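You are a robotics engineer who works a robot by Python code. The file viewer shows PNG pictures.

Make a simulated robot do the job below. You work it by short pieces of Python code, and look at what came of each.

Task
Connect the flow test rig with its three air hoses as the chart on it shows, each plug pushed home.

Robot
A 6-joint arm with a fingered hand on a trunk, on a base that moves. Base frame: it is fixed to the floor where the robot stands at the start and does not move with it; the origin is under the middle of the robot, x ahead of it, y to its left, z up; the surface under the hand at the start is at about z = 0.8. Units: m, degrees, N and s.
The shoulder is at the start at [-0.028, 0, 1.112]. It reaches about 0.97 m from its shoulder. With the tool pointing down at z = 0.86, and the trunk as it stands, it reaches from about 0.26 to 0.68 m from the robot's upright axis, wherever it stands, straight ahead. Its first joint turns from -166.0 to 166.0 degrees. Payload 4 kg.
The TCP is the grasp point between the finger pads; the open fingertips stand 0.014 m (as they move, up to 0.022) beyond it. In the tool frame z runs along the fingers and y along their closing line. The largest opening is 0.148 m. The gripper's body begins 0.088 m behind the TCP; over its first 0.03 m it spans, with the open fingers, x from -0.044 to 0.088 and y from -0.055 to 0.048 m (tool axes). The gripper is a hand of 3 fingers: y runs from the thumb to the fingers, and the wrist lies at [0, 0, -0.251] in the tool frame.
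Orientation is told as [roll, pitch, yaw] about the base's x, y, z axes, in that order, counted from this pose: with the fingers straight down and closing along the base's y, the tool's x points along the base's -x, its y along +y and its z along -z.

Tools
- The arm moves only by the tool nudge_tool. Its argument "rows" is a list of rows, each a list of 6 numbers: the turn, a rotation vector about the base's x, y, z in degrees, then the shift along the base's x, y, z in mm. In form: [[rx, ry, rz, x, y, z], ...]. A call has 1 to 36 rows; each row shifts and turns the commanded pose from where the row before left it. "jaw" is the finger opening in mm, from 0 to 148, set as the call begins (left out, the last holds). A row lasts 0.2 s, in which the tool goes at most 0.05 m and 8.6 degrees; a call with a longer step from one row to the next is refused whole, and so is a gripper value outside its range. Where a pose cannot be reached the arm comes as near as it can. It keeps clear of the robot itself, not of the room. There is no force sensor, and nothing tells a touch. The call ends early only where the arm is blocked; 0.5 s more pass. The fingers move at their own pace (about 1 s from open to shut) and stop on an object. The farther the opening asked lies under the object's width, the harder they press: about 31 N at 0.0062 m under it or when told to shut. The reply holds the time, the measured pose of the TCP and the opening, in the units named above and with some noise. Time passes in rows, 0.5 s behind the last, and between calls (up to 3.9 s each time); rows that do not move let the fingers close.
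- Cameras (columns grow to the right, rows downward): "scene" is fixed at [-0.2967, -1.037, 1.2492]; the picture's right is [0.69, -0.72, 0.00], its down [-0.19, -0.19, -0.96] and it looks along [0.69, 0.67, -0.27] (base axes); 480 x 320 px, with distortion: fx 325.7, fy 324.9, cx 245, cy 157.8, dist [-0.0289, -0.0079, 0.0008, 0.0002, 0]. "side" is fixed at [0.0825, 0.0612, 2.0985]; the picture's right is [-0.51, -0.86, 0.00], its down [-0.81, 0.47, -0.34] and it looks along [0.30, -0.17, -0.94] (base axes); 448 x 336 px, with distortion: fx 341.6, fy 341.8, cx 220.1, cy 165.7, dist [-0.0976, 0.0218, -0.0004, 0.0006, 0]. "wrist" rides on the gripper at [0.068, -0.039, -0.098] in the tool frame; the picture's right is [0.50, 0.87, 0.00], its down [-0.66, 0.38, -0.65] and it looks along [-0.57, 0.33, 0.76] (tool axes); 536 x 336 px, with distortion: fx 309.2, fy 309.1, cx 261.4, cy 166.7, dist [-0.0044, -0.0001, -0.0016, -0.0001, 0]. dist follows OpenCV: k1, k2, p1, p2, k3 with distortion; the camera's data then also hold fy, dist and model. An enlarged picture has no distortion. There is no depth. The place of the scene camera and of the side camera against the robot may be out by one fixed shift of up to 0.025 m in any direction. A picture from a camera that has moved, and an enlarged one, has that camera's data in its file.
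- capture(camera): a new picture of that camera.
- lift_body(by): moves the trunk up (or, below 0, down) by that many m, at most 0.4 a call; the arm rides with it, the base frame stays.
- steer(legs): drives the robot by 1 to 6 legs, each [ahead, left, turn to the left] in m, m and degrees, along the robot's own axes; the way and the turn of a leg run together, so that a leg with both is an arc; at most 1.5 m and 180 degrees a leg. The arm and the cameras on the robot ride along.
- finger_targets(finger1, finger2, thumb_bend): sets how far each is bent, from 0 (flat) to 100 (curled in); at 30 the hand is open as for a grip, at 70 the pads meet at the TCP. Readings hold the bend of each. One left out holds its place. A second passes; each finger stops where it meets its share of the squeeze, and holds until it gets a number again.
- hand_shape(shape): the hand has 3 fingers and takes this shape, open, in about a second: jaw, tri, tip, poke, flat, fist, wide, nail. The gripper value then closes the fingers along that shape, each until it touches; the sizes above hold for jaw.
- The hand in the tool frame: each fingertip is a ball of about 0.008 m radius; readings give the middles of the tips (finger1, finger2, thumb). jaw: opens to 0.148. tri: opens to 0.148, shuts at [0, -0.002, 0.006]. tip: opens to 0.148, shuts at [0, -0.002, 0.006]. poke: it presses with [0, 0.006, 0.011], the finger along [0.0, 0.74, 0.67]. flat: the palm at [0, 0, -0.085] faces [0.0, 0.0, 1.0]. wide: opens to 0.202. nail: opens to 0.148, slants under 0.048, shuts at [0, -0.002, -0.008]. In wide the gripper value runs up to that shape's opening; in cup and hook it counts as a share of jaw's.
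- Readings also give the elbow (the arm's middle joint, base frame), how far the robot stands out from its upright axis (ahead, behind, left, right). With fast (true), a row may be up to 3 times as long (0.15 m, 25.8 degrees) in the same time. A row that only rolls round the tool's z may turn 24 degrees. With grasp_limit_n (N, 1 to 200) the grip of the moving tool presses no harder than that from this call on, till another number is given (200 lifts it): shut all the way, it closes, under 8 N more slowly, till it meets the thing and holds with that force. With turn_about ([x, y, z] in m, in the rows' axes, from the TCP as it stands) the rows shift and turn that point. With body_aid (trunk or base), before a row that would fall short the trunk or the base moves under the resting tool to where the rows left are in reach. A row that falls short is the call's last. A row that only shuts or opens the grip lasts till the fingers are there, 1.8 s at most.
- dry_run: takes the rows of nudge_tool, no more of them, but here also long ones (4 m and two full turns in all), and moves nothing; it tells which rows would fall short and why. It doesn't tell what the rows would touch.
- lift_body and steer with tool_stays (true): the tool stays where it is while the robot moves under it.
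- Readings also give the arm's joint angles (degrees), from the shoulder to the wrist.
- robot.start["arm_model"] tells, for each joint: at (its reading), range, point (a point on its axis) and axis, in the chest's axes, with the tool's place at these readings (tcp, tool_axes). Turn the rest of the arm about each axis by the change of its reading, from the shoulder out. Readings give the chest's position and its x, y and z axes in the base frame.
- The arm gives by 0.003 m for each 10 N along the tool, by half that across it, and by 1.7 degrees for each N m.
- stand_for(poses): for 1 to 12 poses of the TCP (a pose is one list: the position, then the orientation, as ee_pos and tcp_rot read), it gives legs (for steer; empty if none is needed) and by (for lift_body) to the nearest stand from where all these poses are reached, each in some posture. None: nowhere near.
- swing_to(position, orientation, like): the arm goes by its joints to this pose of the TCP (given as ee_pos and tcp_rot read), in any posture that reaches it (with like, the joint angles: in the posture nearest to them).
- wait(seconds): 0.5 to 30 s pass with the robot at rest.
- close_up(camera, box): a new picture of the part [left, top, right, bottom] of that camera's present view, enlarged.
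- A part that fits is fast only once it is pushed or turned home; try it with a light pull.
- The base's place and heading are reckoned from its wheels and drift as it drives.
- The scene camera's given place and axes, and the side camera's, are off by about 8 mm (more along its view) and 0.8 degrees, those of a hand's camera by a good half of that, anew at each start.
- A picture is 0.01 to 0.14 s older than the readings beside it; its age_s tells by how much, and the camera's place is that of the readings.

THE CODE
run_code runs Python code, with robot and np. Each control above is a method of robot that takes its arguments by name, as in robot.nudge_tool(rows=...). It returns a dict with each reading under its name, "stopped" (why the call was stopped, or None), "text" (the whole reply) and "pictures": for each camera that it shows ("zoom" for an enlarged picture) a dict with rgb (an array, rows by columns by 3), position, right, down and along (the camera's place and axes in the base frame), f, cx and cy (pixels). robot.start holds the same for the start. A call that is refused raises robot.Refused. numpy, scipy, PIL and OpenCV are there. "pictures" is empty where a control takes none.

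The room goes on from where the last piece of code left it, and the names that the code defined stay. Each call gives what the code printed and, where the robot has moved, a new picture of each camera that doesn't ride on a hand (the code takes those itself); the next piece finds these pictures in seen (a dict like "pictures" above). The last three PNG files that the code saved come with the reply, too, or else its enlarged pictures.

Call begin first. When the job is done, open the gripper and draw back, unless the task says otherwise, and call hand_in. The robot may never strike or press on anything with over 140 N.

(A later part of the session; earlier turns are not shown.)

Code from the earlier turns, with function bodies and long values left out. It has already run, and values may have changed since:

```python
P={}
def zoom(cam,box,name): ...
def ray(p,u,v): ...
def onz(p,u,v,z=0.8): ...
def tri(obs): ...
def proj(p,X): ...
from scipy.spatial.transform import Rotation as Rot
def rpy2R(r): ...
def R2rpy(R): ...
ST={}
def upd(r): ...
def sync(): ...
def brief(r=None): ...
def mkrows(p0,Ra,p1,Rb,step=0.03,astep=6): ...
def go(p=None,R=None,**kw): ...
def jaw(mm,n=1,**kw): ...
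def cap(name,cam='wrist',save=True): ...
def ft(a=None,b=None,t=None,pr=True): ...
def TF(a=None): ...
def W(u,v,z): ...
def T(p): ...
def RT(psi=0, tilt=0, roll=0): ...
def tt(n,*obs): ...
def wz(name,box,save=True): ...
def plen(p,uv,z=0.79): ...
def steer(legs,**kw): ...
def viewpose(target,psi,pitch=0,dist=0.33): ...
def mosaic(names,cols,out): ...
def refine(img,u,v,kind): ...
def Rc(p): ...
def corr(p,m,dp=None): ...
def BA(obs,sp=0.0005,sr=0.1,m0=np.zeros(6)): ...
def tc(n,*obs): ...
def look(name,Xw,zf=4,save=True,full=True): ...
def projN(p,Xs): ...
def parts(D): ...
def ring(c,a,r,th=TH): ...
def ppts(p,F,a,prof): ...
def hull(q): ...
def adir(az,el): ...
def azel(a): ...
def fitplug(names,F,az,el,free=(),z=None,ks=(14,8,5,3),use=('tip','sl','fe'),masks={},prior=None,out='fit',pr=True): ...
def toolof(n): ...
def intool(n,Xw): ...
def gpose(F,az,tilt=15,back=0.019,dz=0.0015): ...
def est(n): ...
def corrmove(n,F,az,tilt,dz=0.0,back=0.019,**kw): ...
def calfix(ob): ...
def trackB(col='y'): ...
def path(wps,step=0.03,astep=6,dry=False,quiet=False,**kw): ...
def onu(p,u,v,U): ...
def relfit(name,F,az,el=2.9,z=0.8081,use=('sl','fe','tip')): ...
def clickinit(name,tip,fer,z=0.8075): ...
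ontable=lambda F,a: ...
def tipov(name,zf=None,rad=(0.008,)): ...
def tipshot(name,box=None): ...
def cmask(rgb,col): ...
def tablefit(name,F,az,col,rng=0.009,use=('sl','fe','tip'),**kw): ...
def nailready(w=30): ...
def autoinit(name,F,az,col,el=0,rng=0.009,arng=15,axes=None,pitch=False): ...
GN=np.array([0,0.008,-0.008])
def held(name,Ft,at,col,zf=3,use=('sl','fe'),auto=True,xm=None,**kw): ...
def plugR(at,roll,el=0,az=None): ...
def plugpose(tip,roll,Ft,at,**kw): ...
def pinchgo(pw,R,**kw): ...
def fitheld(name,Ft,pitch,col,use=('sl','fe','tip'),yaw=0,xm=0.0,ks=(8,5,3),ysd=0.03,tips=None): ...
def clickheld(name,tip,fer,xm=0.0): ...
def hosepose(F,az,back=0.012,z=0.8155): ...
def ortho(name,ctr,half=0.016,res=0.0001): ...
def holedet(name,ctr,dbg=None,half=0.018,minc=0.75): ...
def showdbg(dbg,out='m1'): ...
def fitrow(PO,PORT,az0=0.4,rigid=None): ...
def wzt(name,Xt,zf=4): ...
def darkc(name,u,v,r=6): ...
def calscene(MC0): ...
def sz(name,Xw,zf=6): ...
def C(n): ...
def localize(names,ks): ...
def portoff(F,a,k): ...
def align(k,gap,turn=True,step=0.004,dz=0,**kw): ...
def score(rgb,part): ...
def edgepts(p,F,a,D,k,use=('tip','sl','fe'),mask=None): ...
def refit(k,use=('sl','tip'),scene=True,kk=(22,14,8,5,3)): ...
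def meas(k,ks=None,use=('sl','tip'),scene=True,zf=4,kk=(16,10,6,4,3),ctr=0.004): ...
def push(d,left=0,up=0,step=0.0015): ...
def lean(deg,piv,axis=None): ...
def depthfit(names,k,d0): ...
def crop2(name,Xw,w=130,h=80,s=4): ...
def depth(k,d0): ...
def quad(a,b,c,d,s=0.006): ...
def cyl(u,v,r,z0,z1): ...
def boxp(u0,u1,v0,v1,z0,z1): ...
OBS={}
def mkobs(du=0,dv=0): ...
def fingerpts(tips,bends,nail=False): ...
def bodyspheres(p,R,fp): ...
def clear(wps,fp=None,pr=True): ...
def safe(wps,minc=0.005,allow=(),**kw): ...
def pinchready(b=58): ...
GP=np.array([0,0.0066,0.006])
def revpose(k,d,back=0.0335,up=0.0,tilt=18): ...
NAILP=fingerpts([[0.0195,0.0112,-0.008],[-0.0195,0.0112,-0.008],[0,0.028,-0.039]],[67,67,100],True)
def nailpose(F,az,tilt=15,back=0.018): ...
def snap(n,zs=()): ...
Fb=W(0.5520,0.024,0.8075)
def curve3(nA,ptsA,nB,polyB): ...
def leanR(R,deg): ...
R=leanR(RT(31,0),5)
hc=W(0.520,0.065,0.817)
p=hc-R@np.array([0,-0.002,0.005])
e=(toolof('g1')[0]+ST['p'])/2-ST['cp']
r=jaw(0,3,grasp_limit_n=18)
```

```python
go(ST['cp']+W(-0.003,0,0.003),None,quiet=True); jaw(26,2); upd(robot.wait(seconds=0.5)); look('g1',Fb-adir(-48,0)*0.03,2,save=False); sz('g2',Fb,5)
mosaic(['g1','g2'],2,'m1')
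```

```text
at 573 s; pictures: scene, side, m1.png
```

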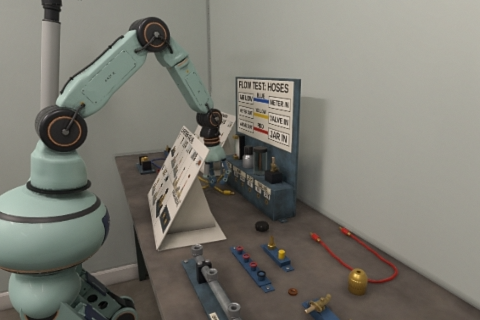

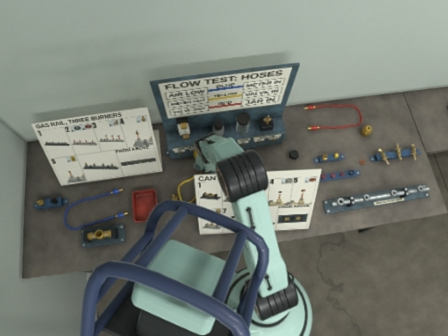

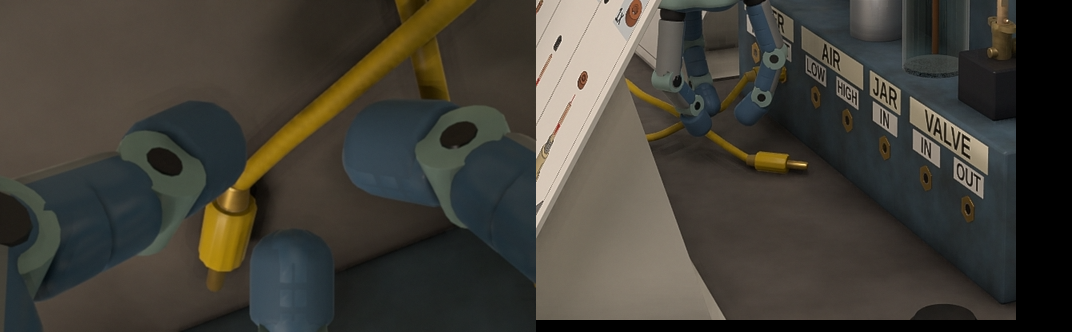

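```python
Hc=curve3('g1',[(250,170),(280,139),(315,113),(360,80),(420,37)],'g2',[(213,160),(186,143),(160,121),(125,101),(92,81)])
tc('fer',('g1',237,190),('g2',213,160)); tc('tip',('g1',214,289),('g2',271,166))
hc=Hc[2]*0.6+Hc[1]*0.4; azh=azel(Hc[1]-Hc[3])[0]; print(T(hc),azh)
R=leanR(RT(azh+90,0),4); p=hc-R@np.array([0,-0.002,0.0]); p[2]=max(hc[2]+0.001,0.8158); print(T(p))
e=(toolof('g1')[0]+ST['p'])/2-ST['cp']; print(T(e))
safe([(p-e+[0,0,0.025],R),(p-e,R)],minc=0.001,step=0.005,astep=3); upd(robot.wait(seconds=0.5)); cap('g2',save=False)
r=jaw(0,3,grasp_limit_n=18); print(r['fingertips']); cap('g3',save=False)
go(ST['cp']+W(-0.003,-0.005,0.02),None,step=0.005); upd(robot.wait(seconds=0.5)); cap('g4',save=False); sz('g5',Fb,5); print(ST['r']['fingertips'])
mosaic(['g2','g3','g4','g5'],2,'m1')
```

```text
(250, 170) [0.5302 0.0415 0.8083] 0.1
(280, 139) [0.5207 0.0559 0.814 ] 0.0
(315, 113) [0.5144 0.0686 0.8191] 0.0
(360, 80) [0.5062 0.0826 0.8268] 0.0
(420, 37) [0.5022 0.0972 0.828 ] 0.0
fer [0.5331 0.0348 0.8085] [0.0014, 0.0014]
tip [0.5684 0.0044 0.8089] [0.0012, 0.0012]
[0.5169 0.0635 0.8171] -61.42582282488351
[0.5187 0.0645 0.8181]
[ 0.0013 -0.001   0.0009]
clearance mm {'sign': (21, 'finger'), 'rig': (12, 'finger')}
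every row is in reach
t 574.3 T [0.5178 0.0664 0.8171] J [-14.2, 37.2, 0.0, 105.1, -6.9, 26.1, -8.1]
[[0.0079, 0.0061, 0.006], [-0.0069, 0.0057, 0.0068], [0.0007, -0.0089, 0.007]]
t 578.2 T [0.5152 0.0627 0.8361] J [-13.8, 34.3, 0.0, 106.3, -6.4, 27.7, -9.0]
[[0.0079, 0.0061, 0.006], [-0.0059, 0.006, 0.007], [0.0007, -0.0089, 0.007]]
at 579 s; pictures: scene, side, m1.png
```

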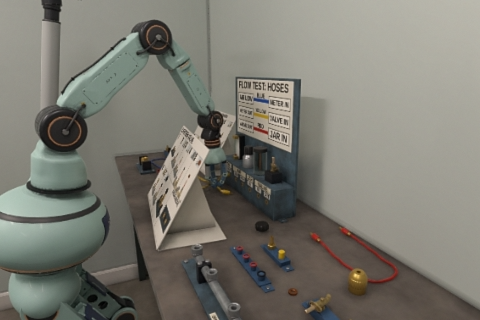

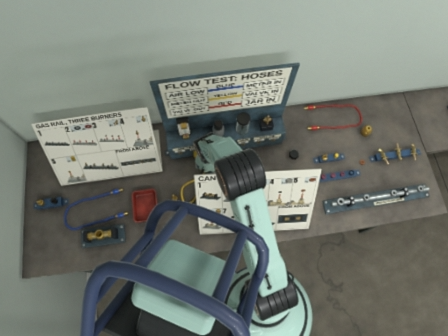

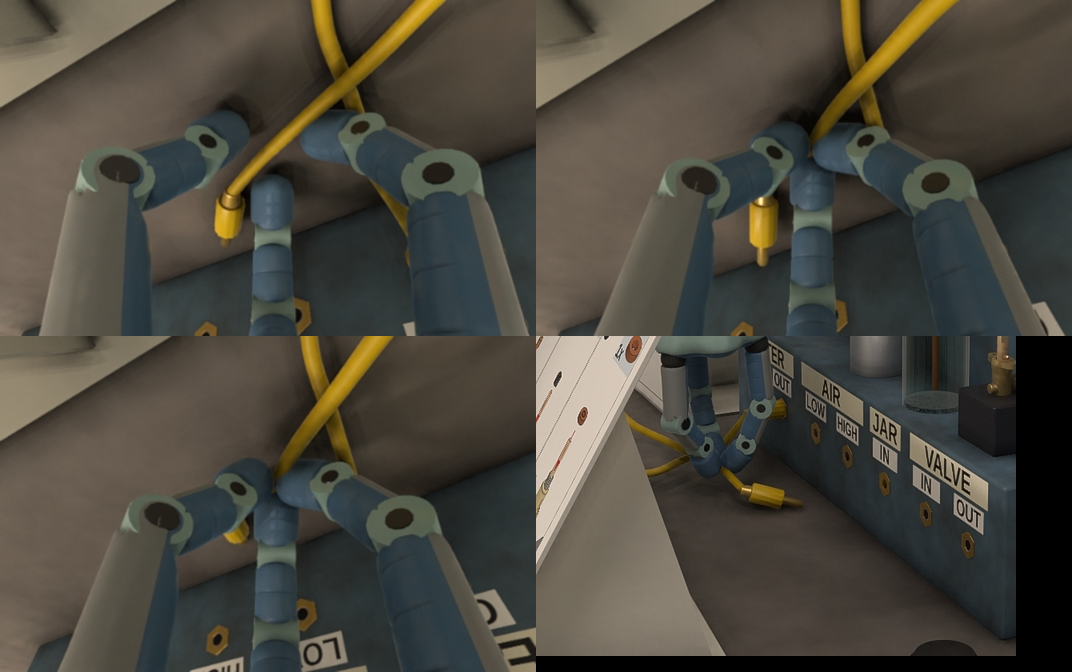

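```python
safe([(W(0.512,0.05,0.885),None),(W(0.512,-0.03,0.89),None)],step=0.008); upd(robot.wait(seconds=0.5)); zoom('scene',[180,150,290,230],'sa'); zoom("side",[150,120,290,215],'sb')
safe([(W(0.512,-0.11,0.89),None)],step=0.008); upd(robot.wait(seconds=0.5)); zoom('scene',[180,150,290,230],'sc'); zoom("side",[150,120,290,215],'sd')
mosaic(['sa','sb','sc','sd'],2,'m1')
```

```text
every row is in reach
t 582.7 T [ 0.5119 -0.0298  0.8915] J [-3.2, 26.0, 0.0, 110.0, -1.3, 31.7, -23.9]
sa (320, 480, 3) {'position': [-0.2967, -1.037, 1.2492], 'right': [0.6927, -0.7212, 0.0], 'down': [-0.1949, -0.1872, -0.9628], 'along': [0.6944, 0.6669, -0.2703], 'f': 1296.7, 'cx': 279.8, 'cy': 31.0, 'age_s': 0.125}
sb (333, 448, 3) {'position': [0.0824, 0.0612, 2.0985], 'right': [-0.5057, -0.8627, 0.0], 'down': [-0.8098, 0.4746, -0.345], 'along': [0.2976, -0.1745, -0.9386], 'f': 1087.0, 'cx': 224.3, 'cy': 160.5, 'age_s': 0.094}
every row is in reach
t 588.0 T [ 0.512  -0.1095  0.8903] J [6.7, 26.3, 0.0, 109.5, 2.6, 32.0, -36.9]
sc (320, 480, 3) {'position': [-0.2967, -1.037, 1.2492], 'right': [0.6927, -0.7212, 0.0], 'down': [-0.1949, -0.1872, -0.9628], 'along': [0.6944, 0.6669, -0.2703], 'f': 1296.7, 'cx': 279.8, 'cy': 31.0, 'age_s': 0.095}
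sd (333, 448, 3) {'position': [0.0824, 0.0612, 2.0985], 'right': [-0.5057, -0.8627, 0.0], 'down': [-0.8098, 0.4746, -0.345], 'along': [0.2976, -0.1745, -0.9386], 'f': 1087.0, 'cx': 224.3, 'cy': 160.5, 'age_s': 0.114}
at 589 s; pictures: scene, side, sc.png, sd.png, m1.png
```

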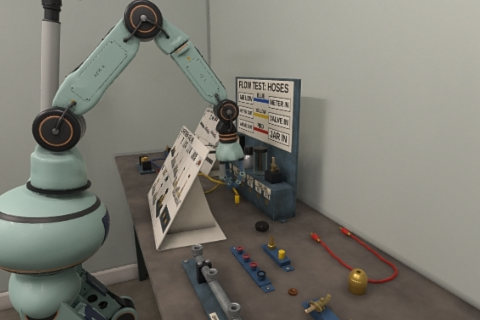

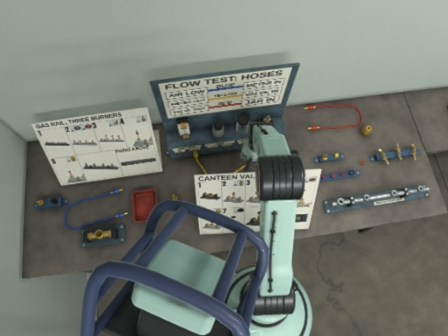

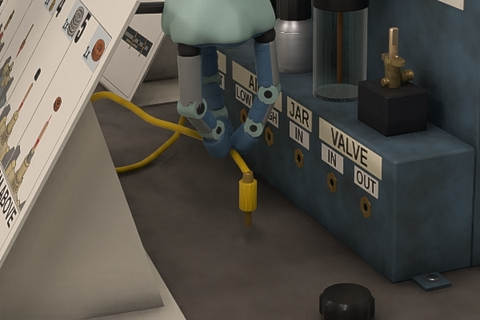

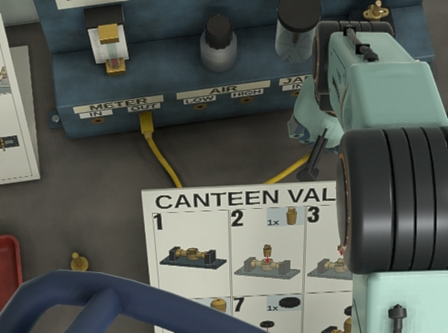

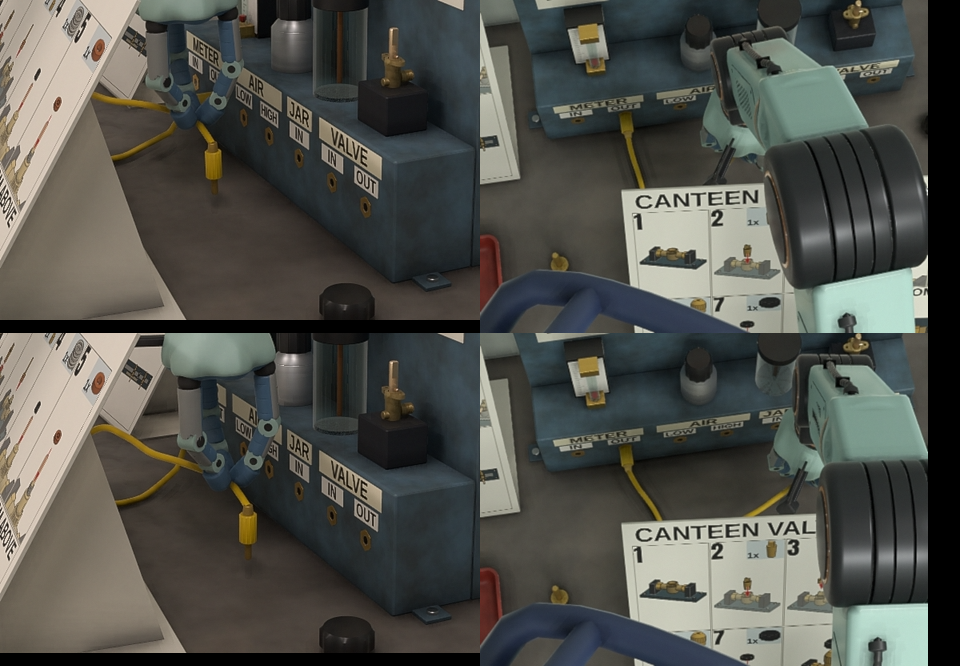

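```python
import inspect
sync() if 'sync' in globals() else None
print(T(ST['p']), ST['R'])
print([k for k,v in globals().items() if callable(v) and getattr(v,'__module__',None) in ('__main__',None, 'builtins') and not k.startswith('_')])
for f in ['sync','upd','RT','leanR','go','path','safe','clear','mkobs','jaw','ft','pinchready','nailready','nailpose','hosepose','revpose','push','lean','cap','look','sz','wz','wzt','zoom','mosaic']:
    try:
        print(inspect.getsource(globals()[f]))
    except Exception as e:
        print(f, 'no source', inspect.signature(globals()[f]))
```

```text
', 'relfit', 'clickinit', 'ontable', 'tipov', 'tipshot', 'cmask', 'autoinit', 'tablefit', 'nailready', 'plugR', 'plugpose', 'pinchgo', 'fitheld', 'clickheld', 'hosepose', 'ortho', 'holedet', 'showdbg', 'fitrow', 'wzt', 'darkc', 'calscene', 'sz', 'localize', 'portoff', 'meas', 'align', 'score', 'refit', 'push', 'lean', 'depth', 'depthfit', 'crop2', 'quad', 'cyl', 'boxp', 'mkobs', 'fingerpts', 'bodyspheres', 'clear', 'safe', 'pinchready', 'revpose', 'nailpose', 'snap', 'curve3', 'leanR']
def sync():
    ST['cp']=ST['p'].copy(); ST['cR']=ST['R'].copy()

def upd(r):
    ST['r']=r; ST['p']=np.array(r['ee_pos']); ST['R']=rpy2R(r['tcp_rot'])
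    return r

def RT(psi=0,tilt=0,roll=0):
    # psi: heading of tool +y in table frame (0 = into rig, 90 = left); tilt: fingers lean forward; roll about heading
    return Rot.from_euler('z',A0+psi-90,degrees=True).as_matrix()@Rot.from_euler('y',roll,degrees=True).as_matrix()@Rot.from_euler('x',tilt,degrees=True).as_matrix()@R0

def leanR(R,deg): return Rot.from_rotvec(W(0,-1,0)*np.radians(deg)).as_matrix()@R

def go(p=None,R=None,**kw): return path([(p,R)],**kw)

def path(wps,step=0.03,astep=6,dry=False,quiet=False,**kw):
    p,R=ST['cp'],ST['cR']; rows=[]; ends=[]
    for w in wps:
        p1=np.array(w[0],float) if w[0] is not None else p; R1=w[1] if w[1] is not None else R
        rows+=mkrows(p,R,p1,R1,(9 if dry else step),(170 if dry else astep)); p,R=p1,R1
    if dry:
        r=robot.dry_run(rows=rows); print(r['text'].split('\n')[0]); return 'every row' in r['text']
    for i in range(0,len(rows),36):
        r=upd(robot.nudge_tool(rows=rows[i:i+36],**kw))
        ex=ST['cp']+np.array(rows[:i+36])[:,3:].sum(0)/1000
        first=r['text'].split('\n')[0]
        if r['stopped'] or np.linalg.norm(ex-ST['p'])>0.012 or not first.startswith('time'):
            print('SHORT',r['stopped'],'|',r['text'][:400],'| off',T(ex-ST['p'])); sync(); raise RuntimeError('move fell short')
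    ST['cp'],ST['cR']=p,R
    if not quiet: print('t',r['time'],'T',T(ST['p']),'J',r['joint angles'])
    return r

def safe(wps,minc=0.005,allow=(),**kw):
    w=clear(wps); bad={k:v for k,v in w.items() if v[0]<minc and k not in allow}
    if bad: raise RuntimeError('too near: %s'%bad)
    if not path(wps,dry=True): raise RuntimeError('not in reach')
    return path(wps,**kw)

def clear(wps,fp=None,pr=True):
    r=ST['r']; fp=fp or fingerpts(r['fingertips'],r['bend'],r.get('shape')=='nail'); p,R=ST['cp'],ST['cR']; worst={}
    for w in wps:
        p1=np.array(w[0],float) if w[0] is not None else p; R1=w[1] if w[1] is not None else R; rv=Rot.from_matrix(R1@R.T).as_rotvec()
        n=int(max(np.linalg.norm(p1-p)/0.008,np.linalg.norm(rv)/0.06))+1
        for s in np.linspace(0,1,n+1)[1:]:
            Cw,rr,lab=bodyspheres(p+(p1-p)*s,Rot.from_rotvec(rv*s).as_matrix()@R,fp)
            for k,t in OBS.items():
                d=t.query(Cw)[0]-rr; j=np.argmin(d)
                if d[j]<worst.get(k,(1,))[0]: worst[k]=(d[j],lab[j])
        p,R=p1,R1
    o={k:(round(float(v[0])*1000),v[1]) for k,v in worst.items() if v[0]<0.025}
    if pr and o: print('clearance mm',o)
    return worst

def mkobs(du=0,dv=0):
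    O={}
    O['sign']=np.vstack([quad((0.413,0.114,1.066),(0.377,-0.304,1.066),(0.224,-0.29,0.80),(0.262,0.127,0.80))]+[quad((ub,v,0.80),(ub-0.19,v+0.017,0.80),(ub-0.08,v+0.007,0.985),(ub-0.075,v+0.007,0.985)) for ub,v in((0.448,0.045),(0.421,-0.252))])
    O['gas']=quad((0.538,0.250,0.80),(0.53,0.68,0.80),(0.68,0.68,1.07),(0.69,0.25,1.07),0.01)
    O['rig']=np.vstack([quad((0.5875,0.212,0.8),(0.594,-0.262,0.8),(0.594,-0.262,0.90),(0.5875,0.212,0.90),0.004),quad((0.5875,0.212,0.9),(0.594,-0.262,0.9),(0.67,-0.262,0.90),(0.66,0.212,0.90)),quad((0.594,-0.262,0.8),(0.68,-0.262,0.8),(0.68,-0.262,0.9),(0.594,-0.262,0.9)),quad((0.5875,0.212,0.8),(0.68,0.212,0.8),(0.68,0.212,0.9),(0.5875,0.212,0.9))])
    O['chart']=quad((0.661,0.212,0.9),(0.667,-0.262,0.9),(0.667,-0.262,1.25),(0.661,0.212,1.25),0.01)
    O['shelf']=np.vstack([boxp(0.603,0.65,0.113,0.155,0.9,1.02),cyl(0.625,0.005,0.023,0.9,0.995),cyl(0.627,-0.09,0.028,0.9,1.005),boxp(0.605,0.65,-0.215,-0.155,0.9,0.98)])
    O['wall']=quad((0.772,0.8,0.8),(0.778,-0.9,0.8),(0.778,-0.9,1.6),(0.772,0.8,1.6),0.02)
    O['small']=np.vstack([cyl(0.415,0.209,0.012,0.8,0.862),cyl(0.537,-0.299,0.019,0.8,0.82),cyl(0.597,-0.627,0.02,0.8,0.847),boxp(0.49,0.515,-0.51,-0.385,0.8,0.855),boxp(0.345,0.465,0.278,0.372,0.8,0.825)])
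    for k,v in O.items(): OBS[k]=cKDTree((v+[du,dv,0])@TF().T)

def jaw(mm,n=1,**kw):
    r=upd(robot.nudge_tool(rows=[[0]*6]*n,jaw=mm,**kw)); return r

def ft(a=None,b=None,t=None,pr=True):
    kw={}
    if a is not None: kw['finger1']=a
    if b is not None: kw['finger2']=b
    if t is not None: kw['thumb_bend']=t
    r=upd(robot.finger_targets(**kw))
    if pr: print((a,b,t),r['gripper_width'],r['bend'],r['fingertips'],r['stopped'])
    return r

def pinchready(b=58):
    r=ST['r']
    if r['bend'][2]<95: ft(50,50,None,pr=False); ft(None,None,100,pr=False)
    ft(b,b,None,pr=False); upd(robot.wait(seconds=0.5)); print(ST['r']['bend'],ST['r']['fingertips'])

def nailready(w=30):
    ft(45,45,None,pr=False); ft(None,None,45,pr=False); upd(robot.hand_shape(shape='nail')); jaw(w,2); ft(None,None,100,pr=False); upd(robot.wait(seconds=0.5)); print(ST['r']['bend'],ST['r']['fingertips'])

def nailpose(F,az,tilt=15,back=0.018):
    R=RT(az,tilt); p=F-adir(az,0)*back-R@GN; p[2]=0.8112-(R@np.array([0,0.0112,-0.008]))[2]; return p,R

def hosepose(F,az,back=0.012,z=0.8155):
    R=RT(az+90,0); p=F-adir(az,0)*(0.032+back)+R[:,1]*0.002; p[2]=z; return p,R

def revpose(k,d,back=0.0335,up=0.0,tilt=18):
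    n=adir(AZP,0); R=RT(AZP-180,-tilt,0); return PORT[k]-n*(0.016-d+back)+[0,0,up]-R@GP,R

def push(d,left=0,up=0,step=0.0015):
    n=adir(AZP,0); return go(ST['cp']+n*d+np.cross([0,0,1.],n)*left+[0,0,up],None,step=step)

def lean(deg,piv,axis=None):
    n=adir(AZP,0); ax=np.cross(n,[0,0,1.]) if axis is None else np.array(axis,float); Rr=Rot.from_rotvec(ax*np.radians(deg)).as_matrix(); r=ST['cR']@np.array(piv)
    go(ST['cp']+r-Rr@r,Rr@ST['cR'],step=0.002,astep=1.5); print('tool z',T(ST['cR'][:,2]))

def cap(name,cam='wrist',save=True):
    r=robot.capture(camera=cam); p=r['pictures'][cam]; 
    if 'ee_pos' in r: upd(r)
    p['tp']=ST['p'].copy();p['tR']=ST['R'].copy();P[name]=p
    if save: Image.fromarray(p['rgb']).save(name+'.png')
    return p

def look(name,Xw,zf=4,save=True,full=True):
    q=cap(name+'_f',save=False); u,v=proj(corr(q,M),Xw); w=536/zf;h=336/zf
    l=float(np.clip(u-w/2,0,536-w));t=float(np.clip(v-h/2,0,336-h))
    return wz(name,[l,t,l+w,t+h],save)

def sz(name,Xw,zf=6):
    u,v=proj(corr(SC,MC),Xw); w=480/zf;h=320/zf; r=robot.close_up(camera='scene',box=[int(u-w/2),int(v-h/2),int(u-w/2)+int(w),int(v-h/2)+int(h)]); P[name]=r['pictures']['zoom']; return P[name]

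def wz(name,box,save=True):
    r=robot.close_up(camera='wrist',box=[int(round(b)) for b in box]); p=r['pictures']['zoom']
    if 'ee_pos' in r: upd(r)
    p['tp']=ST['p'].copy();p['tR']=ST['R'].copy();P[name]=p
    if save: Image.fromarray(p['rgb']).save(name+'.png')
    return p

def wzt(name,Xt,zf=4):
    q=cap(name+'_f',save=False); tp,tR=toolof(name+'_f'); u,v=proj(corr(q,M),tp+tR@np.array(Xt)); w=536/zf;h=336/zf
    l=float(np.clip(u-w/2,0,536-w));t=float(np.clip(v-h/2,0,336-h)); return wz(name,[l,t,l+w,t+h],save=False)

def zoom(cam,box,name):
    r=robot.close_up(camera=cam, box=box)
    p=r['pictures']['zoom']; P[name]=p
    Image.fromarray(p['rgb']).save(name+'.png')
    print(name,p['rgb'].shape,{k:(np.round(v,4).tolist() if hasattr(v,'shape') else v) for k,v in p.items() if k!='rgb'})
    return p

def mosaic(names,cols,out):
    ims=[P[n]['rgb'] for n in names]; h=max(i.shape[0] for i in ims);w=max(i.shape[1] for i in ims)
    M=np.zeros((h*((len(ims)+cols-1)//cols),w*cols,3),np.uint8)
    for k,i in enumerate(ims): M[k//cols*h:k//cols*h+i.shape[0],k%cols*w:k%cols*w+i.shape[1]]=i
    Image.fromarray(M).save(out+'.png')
at 589 s; pictures: none, as the robot has not moved
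```

```python
print('GP',GP,'GN',GN)
cap('a1',save=False); sz('a2',W(0.52,-0.13,0.84),4); r=robot.close_up(camera='side',box=[150,60,300,172]); P['a3']=r['pictures']['zoom']
cap('a4','scene',save=False)
mosaic(['a1','a2','a3','a4'],2,'m')
print(T(ST['p']),ST['r']['joint angles'],ST['r']['bend'])
```

```text
GP [0.     0.0066 0.006 ] GN [ 0.     0.008 -0.008]
[ 0.512  -0.1093  0.8904] [6.6, 26.3, 0.0, 109.5, 2.4, 32.0, -36.7] [69.0, 69.0, 70.0]
at 589 s; pictures: m.png
```

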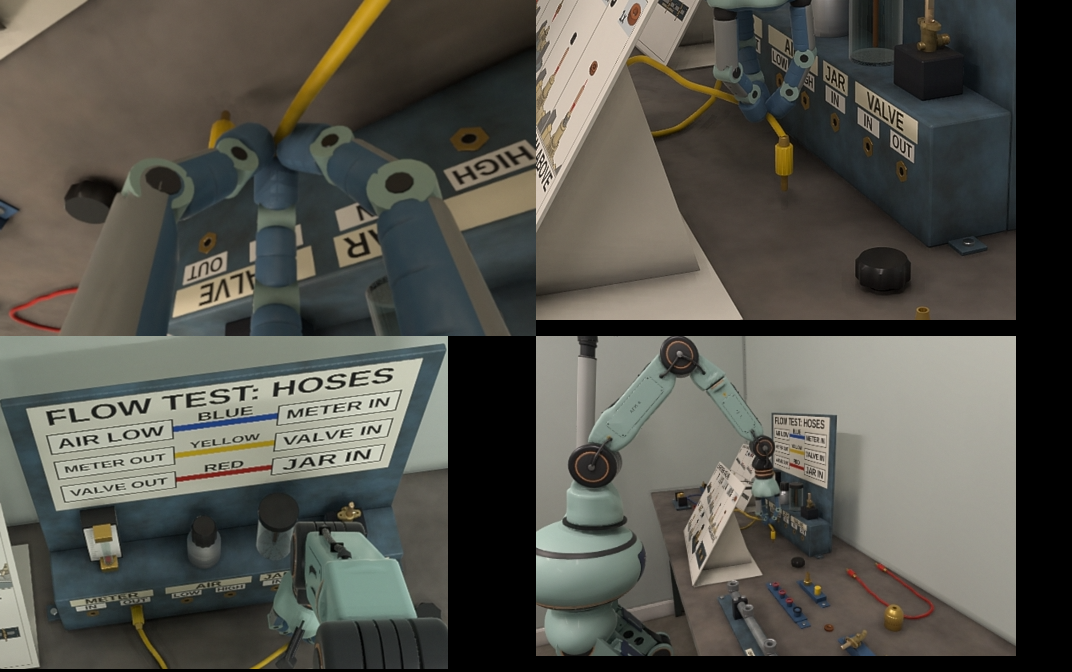

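```python
tipB=tc('tip',('a1',227,113),('a2',248.5,190))
wz('a5',[170,70,330,170],save=False); sz('a6',W(0.52,-0.13,0.85),6)
mosaic(['a5','a6'],2,'m')
print(T(ST['cR'][:,0]),T(ST['cR'][:,1]),T(ST['cR'][:,2]))
```

```text
tip [ 0.5185 -0.1429  0.8194] [0.0012, 0.0012]
[-0.4769  0.8783 -0.0332] [0.8763 0.478  0.0593] [ 0.0679 -0.0008 -0.9977]
at 589 s; pictures: m.png
```

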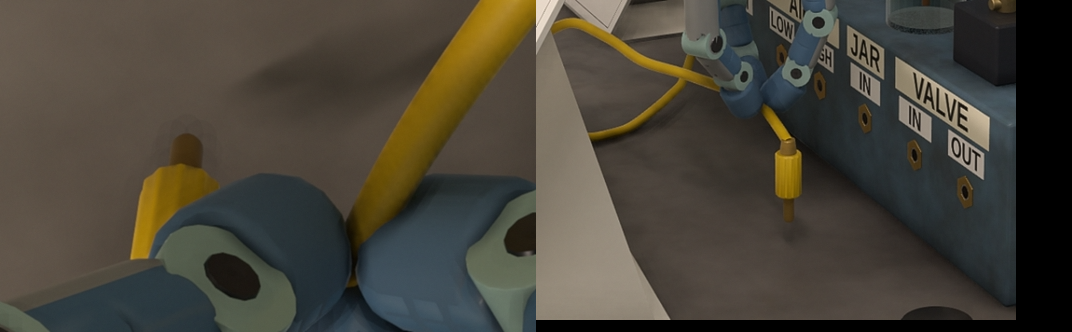

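```python
def posec(p,R,fp):
    Cw,rr,lab=bodyspheres(p,R,fp); o={}
    for k,t in OBS.items():
        d=t.query(Cw)[0]-rr; j=np.argmin(d); o[k]=(round(d[j]*1000),lab[j])
    k=min(o,key=lambda k:o[k][0]); return o[k][0],k,o[k][1]
for tilt in (12,16):
  for az in (0,-15,-30,-45):
    out=[]
    for u in (0.49,0.50,0.51,0.52,0.53,0.54,0.55):
        F=W(u,-0.13,0.8075)+adir(az,0)*0.018; p,R=nailpose(F,az,tilt); c=posec(p,R,NAILP); out.append('%d%s'%(c[0],c[1][0]))
    print(tilt,az,out)
```

```text
12 0 ['-13s', '-5s', '3s', '12s', '21s', '19r', '9r']
12 -15 ['-12s', '-4s', '4s', '13s', '15r', '5r', '-5r']
12 -30 ['-8s', '0s', '8s', '13r', '3r', '-7r', '-11r']
12 -45 ['-2s', '6s', '14r', '4r', '-6r', '-12r', '-9r']
16 0 ['-26s', '-20s', '-12s', '-3s', '5s', '14s', '11r']
16 -15 ['-26s', '-19s', '-11s', '-2s', '6s', '7r', '-3r']
16 -30 ['-22s', '-14s', '-6s', '3s', '5r', '-5r', '-13r']
16 -45 ['-14s', '-5s', '3s', '5r', '-5r', '-13r', '-11r']
at 589 s; pictures: none, as the robot has not moved
```

```python
for psi in (60,75,90):
    R=leanR(RT(psi,0),4); d=Rot.from_euler('z',psi-28.6,degrees=True).apply([0.0065,-0.034,0])
    t=np.array([0.56,-0.15,0])-d; t[2]=0.89
    wps=[(W(0.512,-0.11,0.89),R),(W(*t),R)]
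    hd=np.radians(168)
    for th in (0,20,40,60,80,90):
        s=0.048*np.sin(np.radians(th)); wps.append((W(t[0]+s*np.cos(hd),t[1]+s*np.sin(hd),0.823+0.048*np.cos(np.radians(th))),R))
    print(psi,t); clear(wps); path(wps,dry=True)
```

```text
60 [ 0.5367 -0.1244  0.89  ]
clearance mm {'sign': (23, 'wrist'), 'rig': (4, 'finger'), 'shelf': (18, 'finger')}
every row is in reach
75 [ 0.5309 -0.1313  0.89  ]
clearance mm {'sign': (18, 'wrist'), 'rig': (10, 'finger'), 'shelf': (23, 'finger')}
every row is in reach
90 [ 0.527  -0.1394  0.89  ]
clearance mm {'sign': (15, 'wrist'), 'rig': (17, 'finger')}
every row is in reach
at 589 s; pictures: scene, side
```

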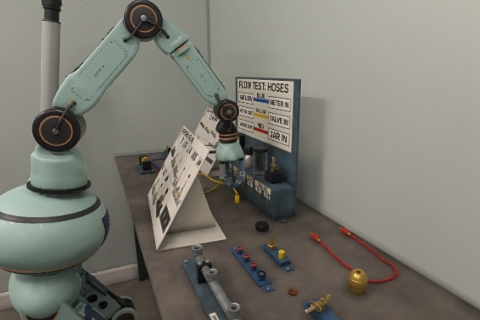

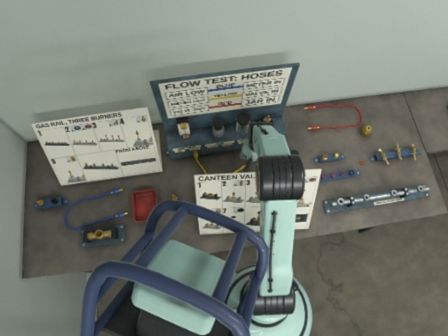

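```python
psi=75; R=leanR(RT(psi,0),4); t=np.array([0.529,-0.133,0.89])
safe([(W(0.512,-0.115,0.89),R),(W(*t),R)],step=0.008,astep=3)
upd(robot.wait(seconds=1)); cap('a1',save=False); sz('a2',W(0.53,-0.13,0.85),5); sz('a3',W(0.50,-0.0,0.85),4); r=robot.close_up(camera='side',box=[180,110,280,185]); P['a4']=r['pictures']['zoom']
mosaic(['a1','a2','a3','a4'],2,'m')
```

```text
clearance mm {'rig': (22, 'finger')}
every row is in reach
t 593.7 T [ 0.5296 -0.1323  0.8904] J [9.3, 28.5, 0.0, 105.1, 4.0, 34.5, -86.6]
at 598 s; pictures: scene, side, m.png
```

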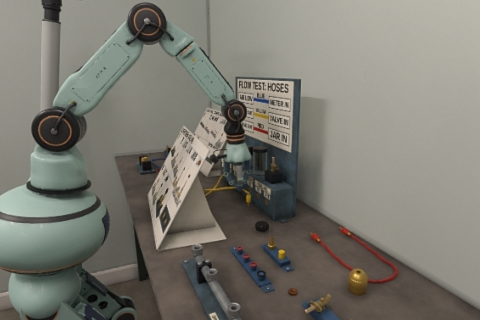

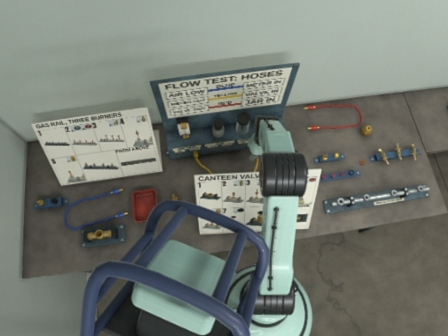

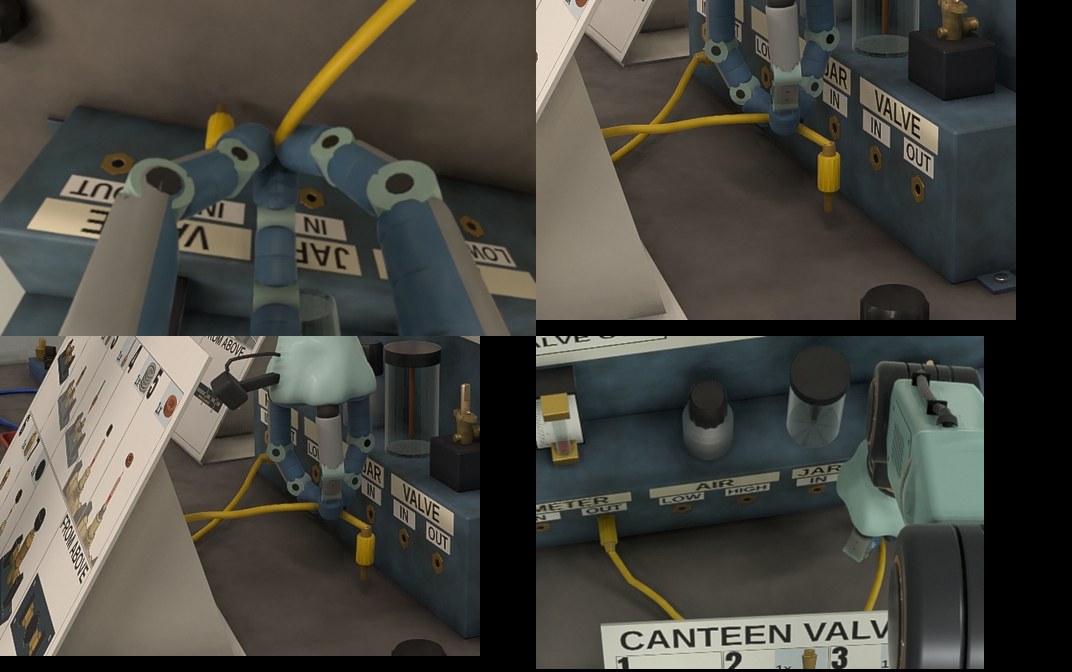

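```python
tipB=tc('tip',('a1',222,105),('a2',828-536,211))
tz=T(tipB)[2]; t=T(ST['cp']); z0=t[2]-(tz-0.8005)
hd=np.radians(170); wps=[]
for th in (0,15,30,45,60):
    s=0.048*np.sin(np.radians(th)); wps.append((W(t[0]+s*np.cos(hd),t[1]+s*np.sin(hd),z0-0.048*(1-np.cos(np.radians(th)))-0.001*(th>0)),None))
safe(wps,step=0.004)
upd(robot.wait(seconds=0.5)); cap('a1',save=False); sz('a2',W(0.53,-0.13,0.83),5)
mosaic(['a1','a2'],2,'m')
```

```text
tip [ 0.5536 -0.1573  0.8207] [0.0003, 0.0003]
clearance mm {'rig': (10, 'finger'), 'shelf': (24, 'finger')}
every row is in reach
t 602.8 T [ 0.4881 -0.1249  0.8435] J [9.1, 30.0, 0.0, 114.0, 5.4, 24.1, -88.1]
at 603 s; pictures: scene, side, m.png
```

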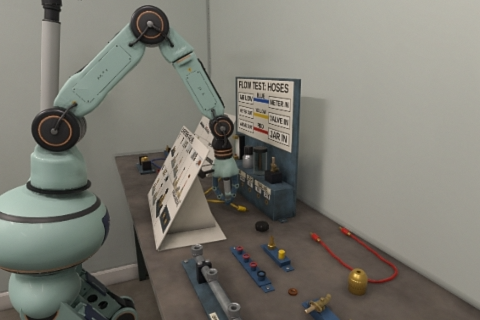

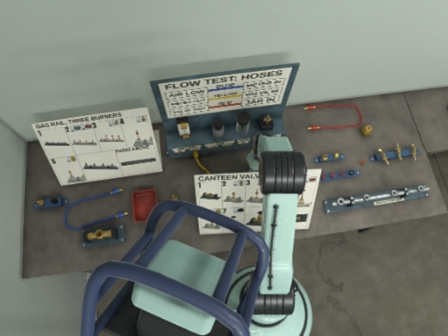

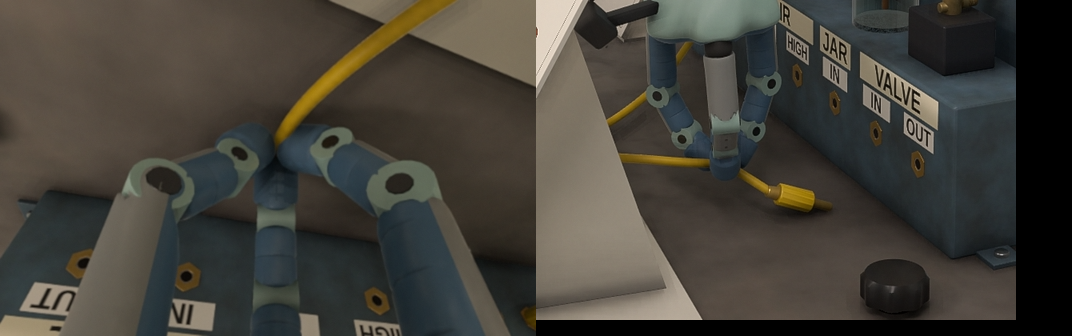

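```python
t=T(ST['cp'])
safe([(W(t[0]-0.002,t[1],0.832),None),(W(t[0]-0.002,t[1],0.821),None)],step=0.003)
sz('a1',W(0.53,-0.13,0.83),5)
jaw(9,3); jaw(18,2); upd(robot.wait(seconds=0.5)); sz('a2',W(0.53,-0.13,0.83),5)
safe([(W(t[0],t[1],0.86),None),(W(0.515,-0.125,0.90),None)],step=0.01)
cap('a3',save=False); sz('a4',W(0.53,-0.13,0.83),5)
mosaic(['a1','a2','a3','a4'],2,'m')
```

```text
clearance mm {'sign': (20, 'wrist')}
every row is in reach
t 605.4 T [ 0.4864 -0.126   0.8209] J [9.1, 32.8, 0.0, 114.2, 6.1, 21.0, -88.9]
clearance mm {'sign': (21, 'wrist'), 'shelf': (23, 'finger')}
every row is in reach
t 611.3 T [ 0.5164 -0.1245  0.9   ] J [8.6, 26.0, 0.0, 108.0, 3.7, 33.9, -85.9]
at 611 s; pictures: scene, side, m.png
```

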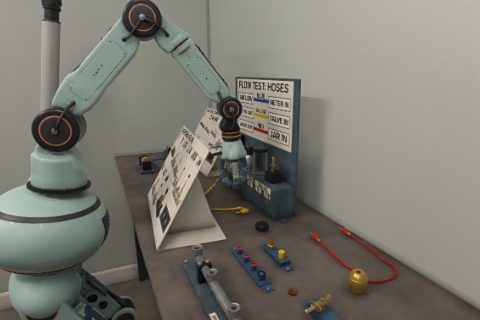

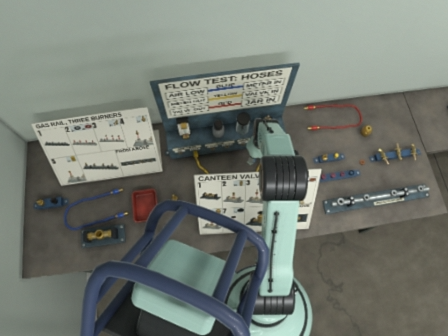

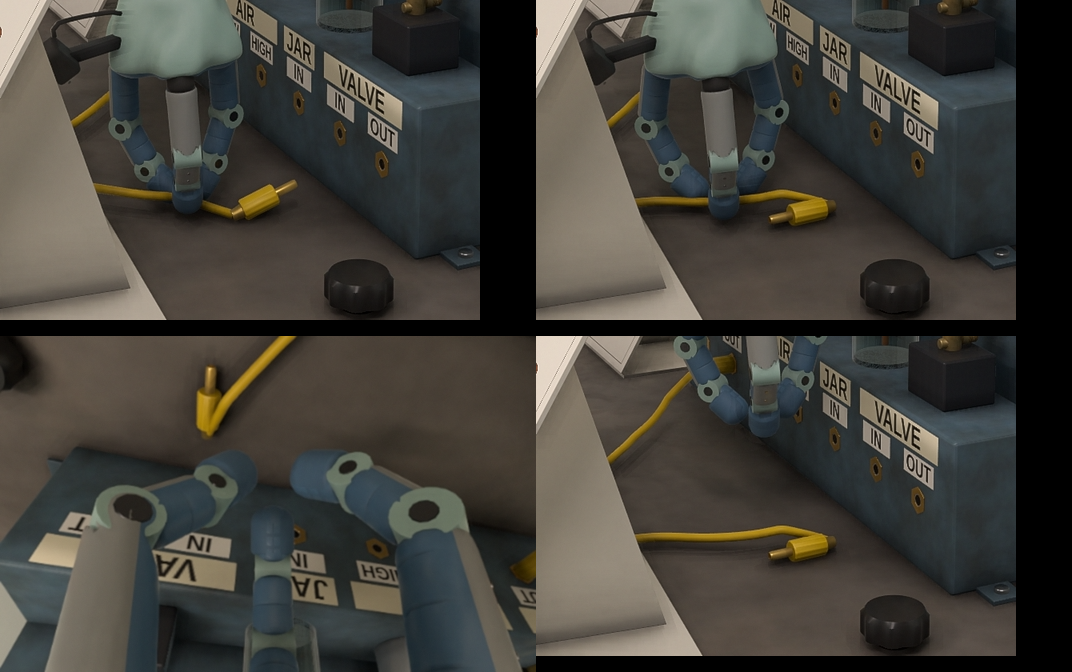

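```python
look('a5',W(0.535,-0.165,0.8075),4,save=False); sz('a6',W(0.535,-0.165,0.81),6)
F0,az0=clickinit('a3',(211,368-336),(206,436-336)); print(T(F0),az0)
FB,aB=tablefit('a5',F0,az0,'y')
mosaic(['a5','o_a5','a6'],2,'m')
azB=azel(aB)[0]
for tilt in (0,6,9,12):
    p,R=nailpose(FB,azB,tilt); print('fwd',tilt,posec(p,R,NAILP))
```

```text
[ 0.5232 -0.1645  0.8075] -176.04071318572315
F [ 0.5222 -0.1644  0.8073] az,el [-175.82   -0.57] med 0.48 {}
fwd 0 (-13, 'rig', 'camera')
fwd 6 (-18, 'rig', 'camera')
fwd 9 (-21, 'rig', 'camera')
fwd 12 (-22, 'rig', 'camera')
at 611 s; pictures: m.png
```

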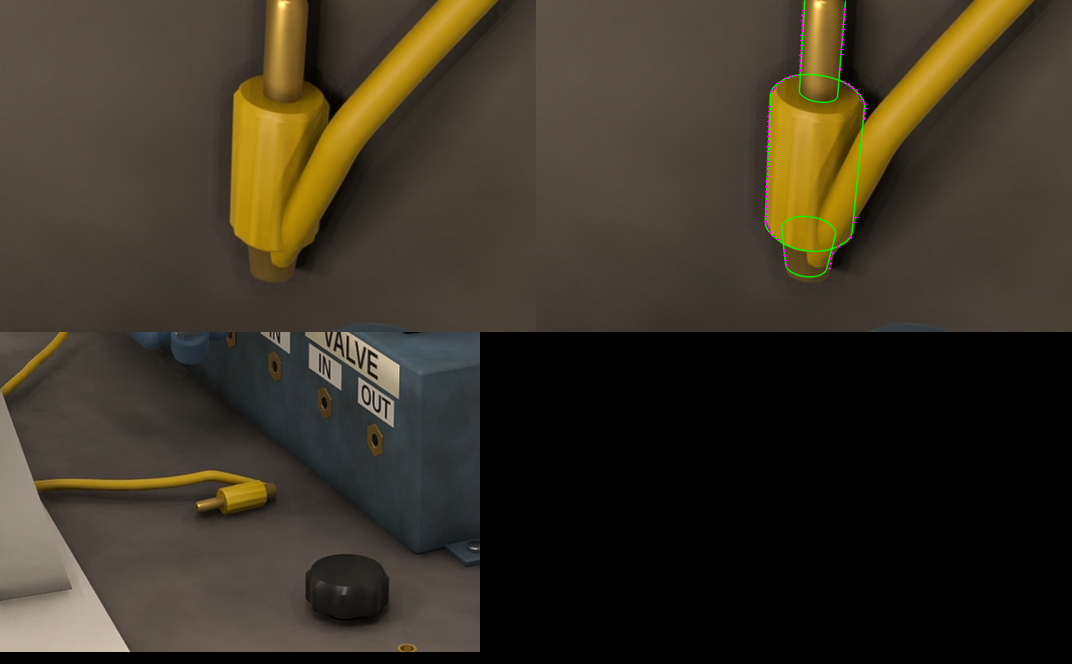

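```python
jaw(40,2)
R1=RT(-130,0)
safe([(W(0.515,-0.125,0.97),None),(W(0.515,-0.10,0.97),RT(0,0)),(W(0.515,-0.08,0.97),RT(-70,0)),(W(0.515,-0.06,0.96),R1)],astep=8)
upd(robot.wait(seconds=0.5)); cap('b1',save=False)
safe([(W(0.51,0.02,0.96),RT(-95,0))],astep=8)
upd(robot.wait(seconds=0.5)); cap('b2',save=False)
mosaic(['b1','b2'],2,'m')
```

```text
clearance mm {'sign': (3, 'camera'), 'shelf': (8, 'finger')}
Traceback (most recent call last):
  File "code120", line 3, in <module>
    safe([(W(0.515,-0.125,0.97),None),(W(0.515,-0.10,0.97),RT(0,0)),(W(0.515,-0.08,0.97),RT(-70,0)),(W(0.515,-0.06,0.96),R1)],astep=8)
    ~~~~^^^^^^^^^^^^^^^^^^^^^^^^^^^^^^^^^^^^^^^^^^^^^^^^^^^^^^^^^^^^^^^^^^^^^^^^^^^^^^^^^^^^^^^^^^^^^^^^^^^^^^^^^^^^^^^^^^^^^^^^^^^^^^
  File "code91", line 58, in safe
    if bad: raise RuntimeError('too near: %s'%bad)
            ^^^^^^^^^^^^^^^^^^^^^^^^^^^^^^^^^^^^^^
RuntimeError: too near: {'sign': (np.float64(0.0030611078647716818), 'camera')}
at 612 s; pictures: scene, side
```

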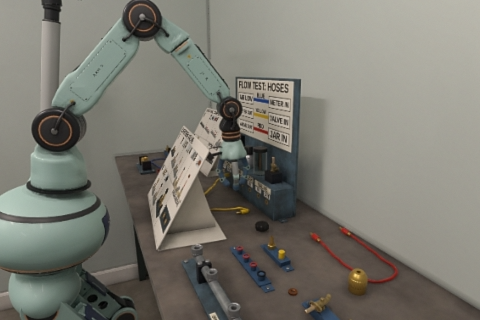

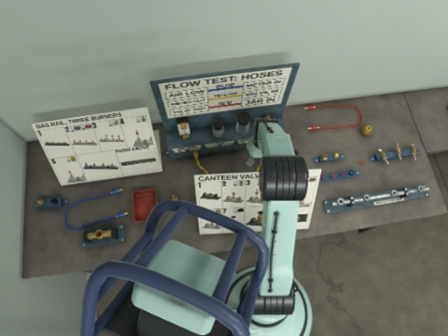

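```python
jaw(8,3)
R1=RT(-130,0)
safe([(W(0.513,-0.12,0.90),RT(0,0)),(W(0.513,-0.10,0.96),RT(-20,0)),(W(0.513,-0.08,0.96),RT(-70,0)),(W(0.513,-0.06,0.96),R1)],astep=8,minc=0.008)
upd(robot.wait(seconds=0.5)); cap('b1',save=False)
safe([(W(0.51,0.02,0.96),RT(-95,0))],astep=8)
upd(robot.wait(seconds=0.5)); cap('b2',save=False)
mosaic(['b1','b2'],2,'m')
```

```text
clearance mm {'shelf': (23, 'finger')}
every row is in reach
t 619.5 T [ 0.5141 -0.0617  0.9598] J [0.6, 20.9, 0.0, 104.2, -0.1, 46.6, 130.0]
every row is in reach
t 621.4 T [0.5109 0.0195 0.9598] J [-9.1, 21.5, 0.0, 103.5, -1.9, 46.9, 105.7]
at 622 s; pictures: scene, side, m.png
```

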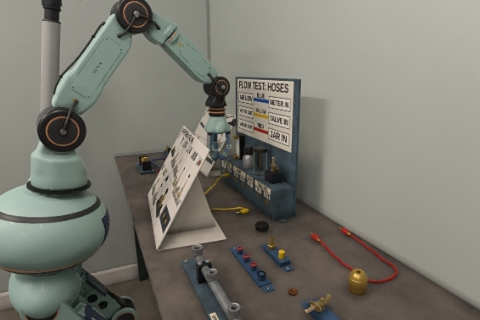

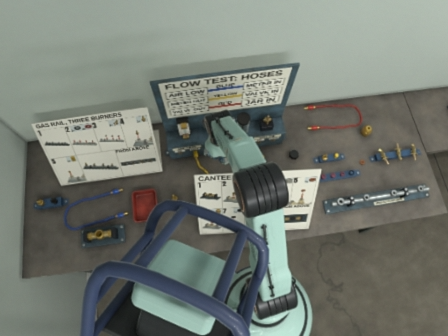

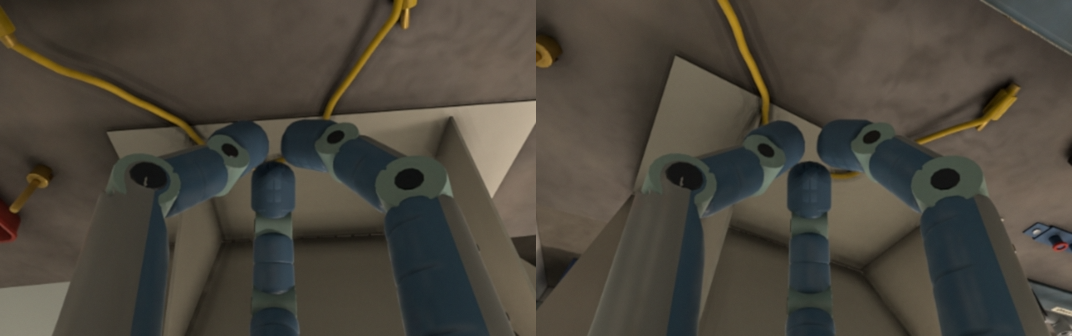

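```python
hc=curve3('a3',[(210,90),(222,72),(234,55),(250,38),(270,20),(290,2)],'a6',[(268,154),(245,147),(212,143),(170,150),(100,153),(38,153)])
hc2=curve3('b1',[(397,14),(385,35),(365,58),(345,85),(330,112)],'a6',[(268,154),(245,147),(212,143),(170,150),(100,153),(38,153)])
for uv in [(330,115),(280,161),(200,140),(160,112)]: print(T(onz(C('b1'),*uv,0.807)))
for uv in [(768-536,120),(845-536,178),(920-536,143)]: print(T(onz(C('b2'),*uv,0.807)))
```

```text
(210, 90) [ 0.5406 -0.1602  0.8167] 0.2
(222, 72) [ 0.5244 -0.1548  0.8197] 0.3
(234, 55) [ 0.5129 -0.1497  0.8177] 0.2
(250, 38) [ 0.5019 -0.1428  0.8147] 0.0
(270, 20) [ 0.49   -0.1341  0.8125] 0.2
(290, 2) [ 0.4788 -0.126   0.8106] 0.2
(397, 14) [ 0.5215 -0.1557  0.8205] 0.1
(385, 35) [ 0.5071 -0.1493  0.8179] 0.4
(365, 58) [ 0.4899 -0.1363  0.8138] 0.4
(345, 85) [ 0.4673 -0.1211  0.8105] 0.4
(330, 112) [ 0.4419 -0.1078  0.8095] 0.2
[ 0.4371 -0.108   0.807 ]
[ 0.3893 -0.0542  0.807 ]
[0.43   0.0211 0.807 ]
[0.4673 0.0484 0.807 ]
[0.4289 0.0195 0.807 ]
[ 0.3952 -0.0847  0.807 ]
[ 0.4684 -0.1281  0.807 ]
at 622 s; pictures: none, as the robot has not moved
```

```python
Rg=RT(57,0); Gh=W(0.503,-0.1437,0.8155); pg=Gh+Rg[:,1]*0.002; pg[2]=0.8165
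safe([(W(0.513,-0.08,0.95),RT(-30,0)),(W(0.513,-0.12,0.90),RT(0,0)),(W(0.508,-0.14,0.88),Rg),(pg+[0,0,0.03],Rg)],astep=8,minc=0.008)
jaw(21,3)
safe([(pg,Rg)],step=0.008)
upd(robot.wait(seconds=0.5)); cap('a1',save=False); sz('a2',pg,6); mosaic(['a1','a2'],2,'m'); print(ST['r']['fingertips'])
```

```text
clearance mm {'rig': (24, 'finger')}
every row is in reach
t 626.9 T [ 0.5043 -0.1422  0.8469] J [10.5, 32.9, 0.0, 106.7, 3.2, 32.3, -69.6]
clearance mm {'rig': (18, 'finger')}
every row is in reach
t 629.0 T [ 0.5056 -0.1431  0.8179] J [10.4, 36.4, 0.0, 106.1, 3.4, 29.4, -69.8]
[[0.0147, 0.0085, 0.0056], [-0.0161, 0.0093, 0.0061], [-0.0003, -0.0175, 0.0064]]
at 630 s; pictures: scene, side, m.png
```

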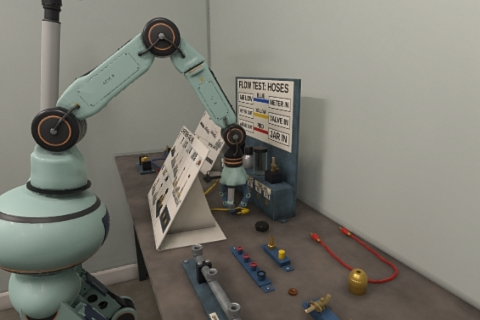

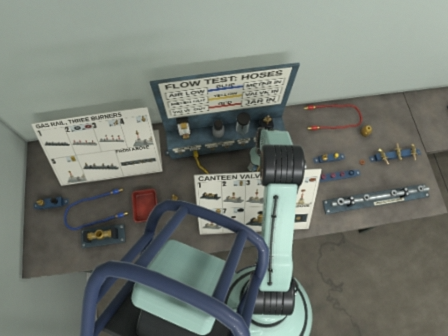

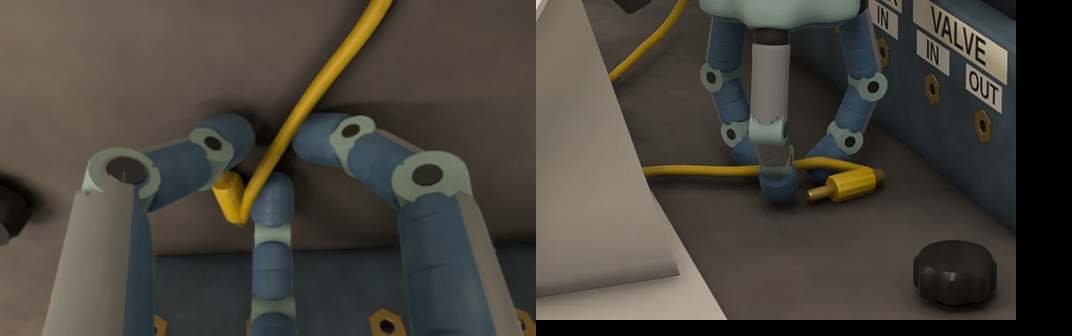

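```python
jaw(0,3,grasp_limit_n=16); print(ST['r']['fingertips'],ST['r']['gripper_width'])
safe([(W(0.50,-0.143,0.84),None),(W(0.485,-0.148,0.868),RT(50,0))],step=0.005,astep=2)
upd(robot.wait(seconds=0.5)); cap('a1',save=False); sz('a2',W(0.50,-0.15,0.84),5); mosaic(['a1','a2'],2,'m')
for wp in [(W(0.45,-0.16,0.86),leanR(RT(45,0),-12)),(W(0.43,-0.165,0.86),leanR(RT(40,0),-16))]:
    print(posec(*wp,fingerpts(ST['r']['fingertips'],ST['r']['bend'])), T(wp[1][:,2]))
```

```text
[[0.0076, 0.0067, 0.0069], [-0.0069, 0.005, 0.0073], [0.0001, -0.0103, 0.0067]] 0.0002
clearance mm {'sign': (24, 'camera')}
every row is in reach
t 633.8 T [ 0.4881 -0.1477  0.8687] J [11.6, 28.9, 0.0, 109.8, 3.6, 33.5, -64.0]
(13, 'sign', 'camera') [-0.2079 -0.     -0.9781]
(4, 'sign', 'camera') [-0.2756  0.     -0.9613]
at 636 s; pictures: scene, side, m.png
```

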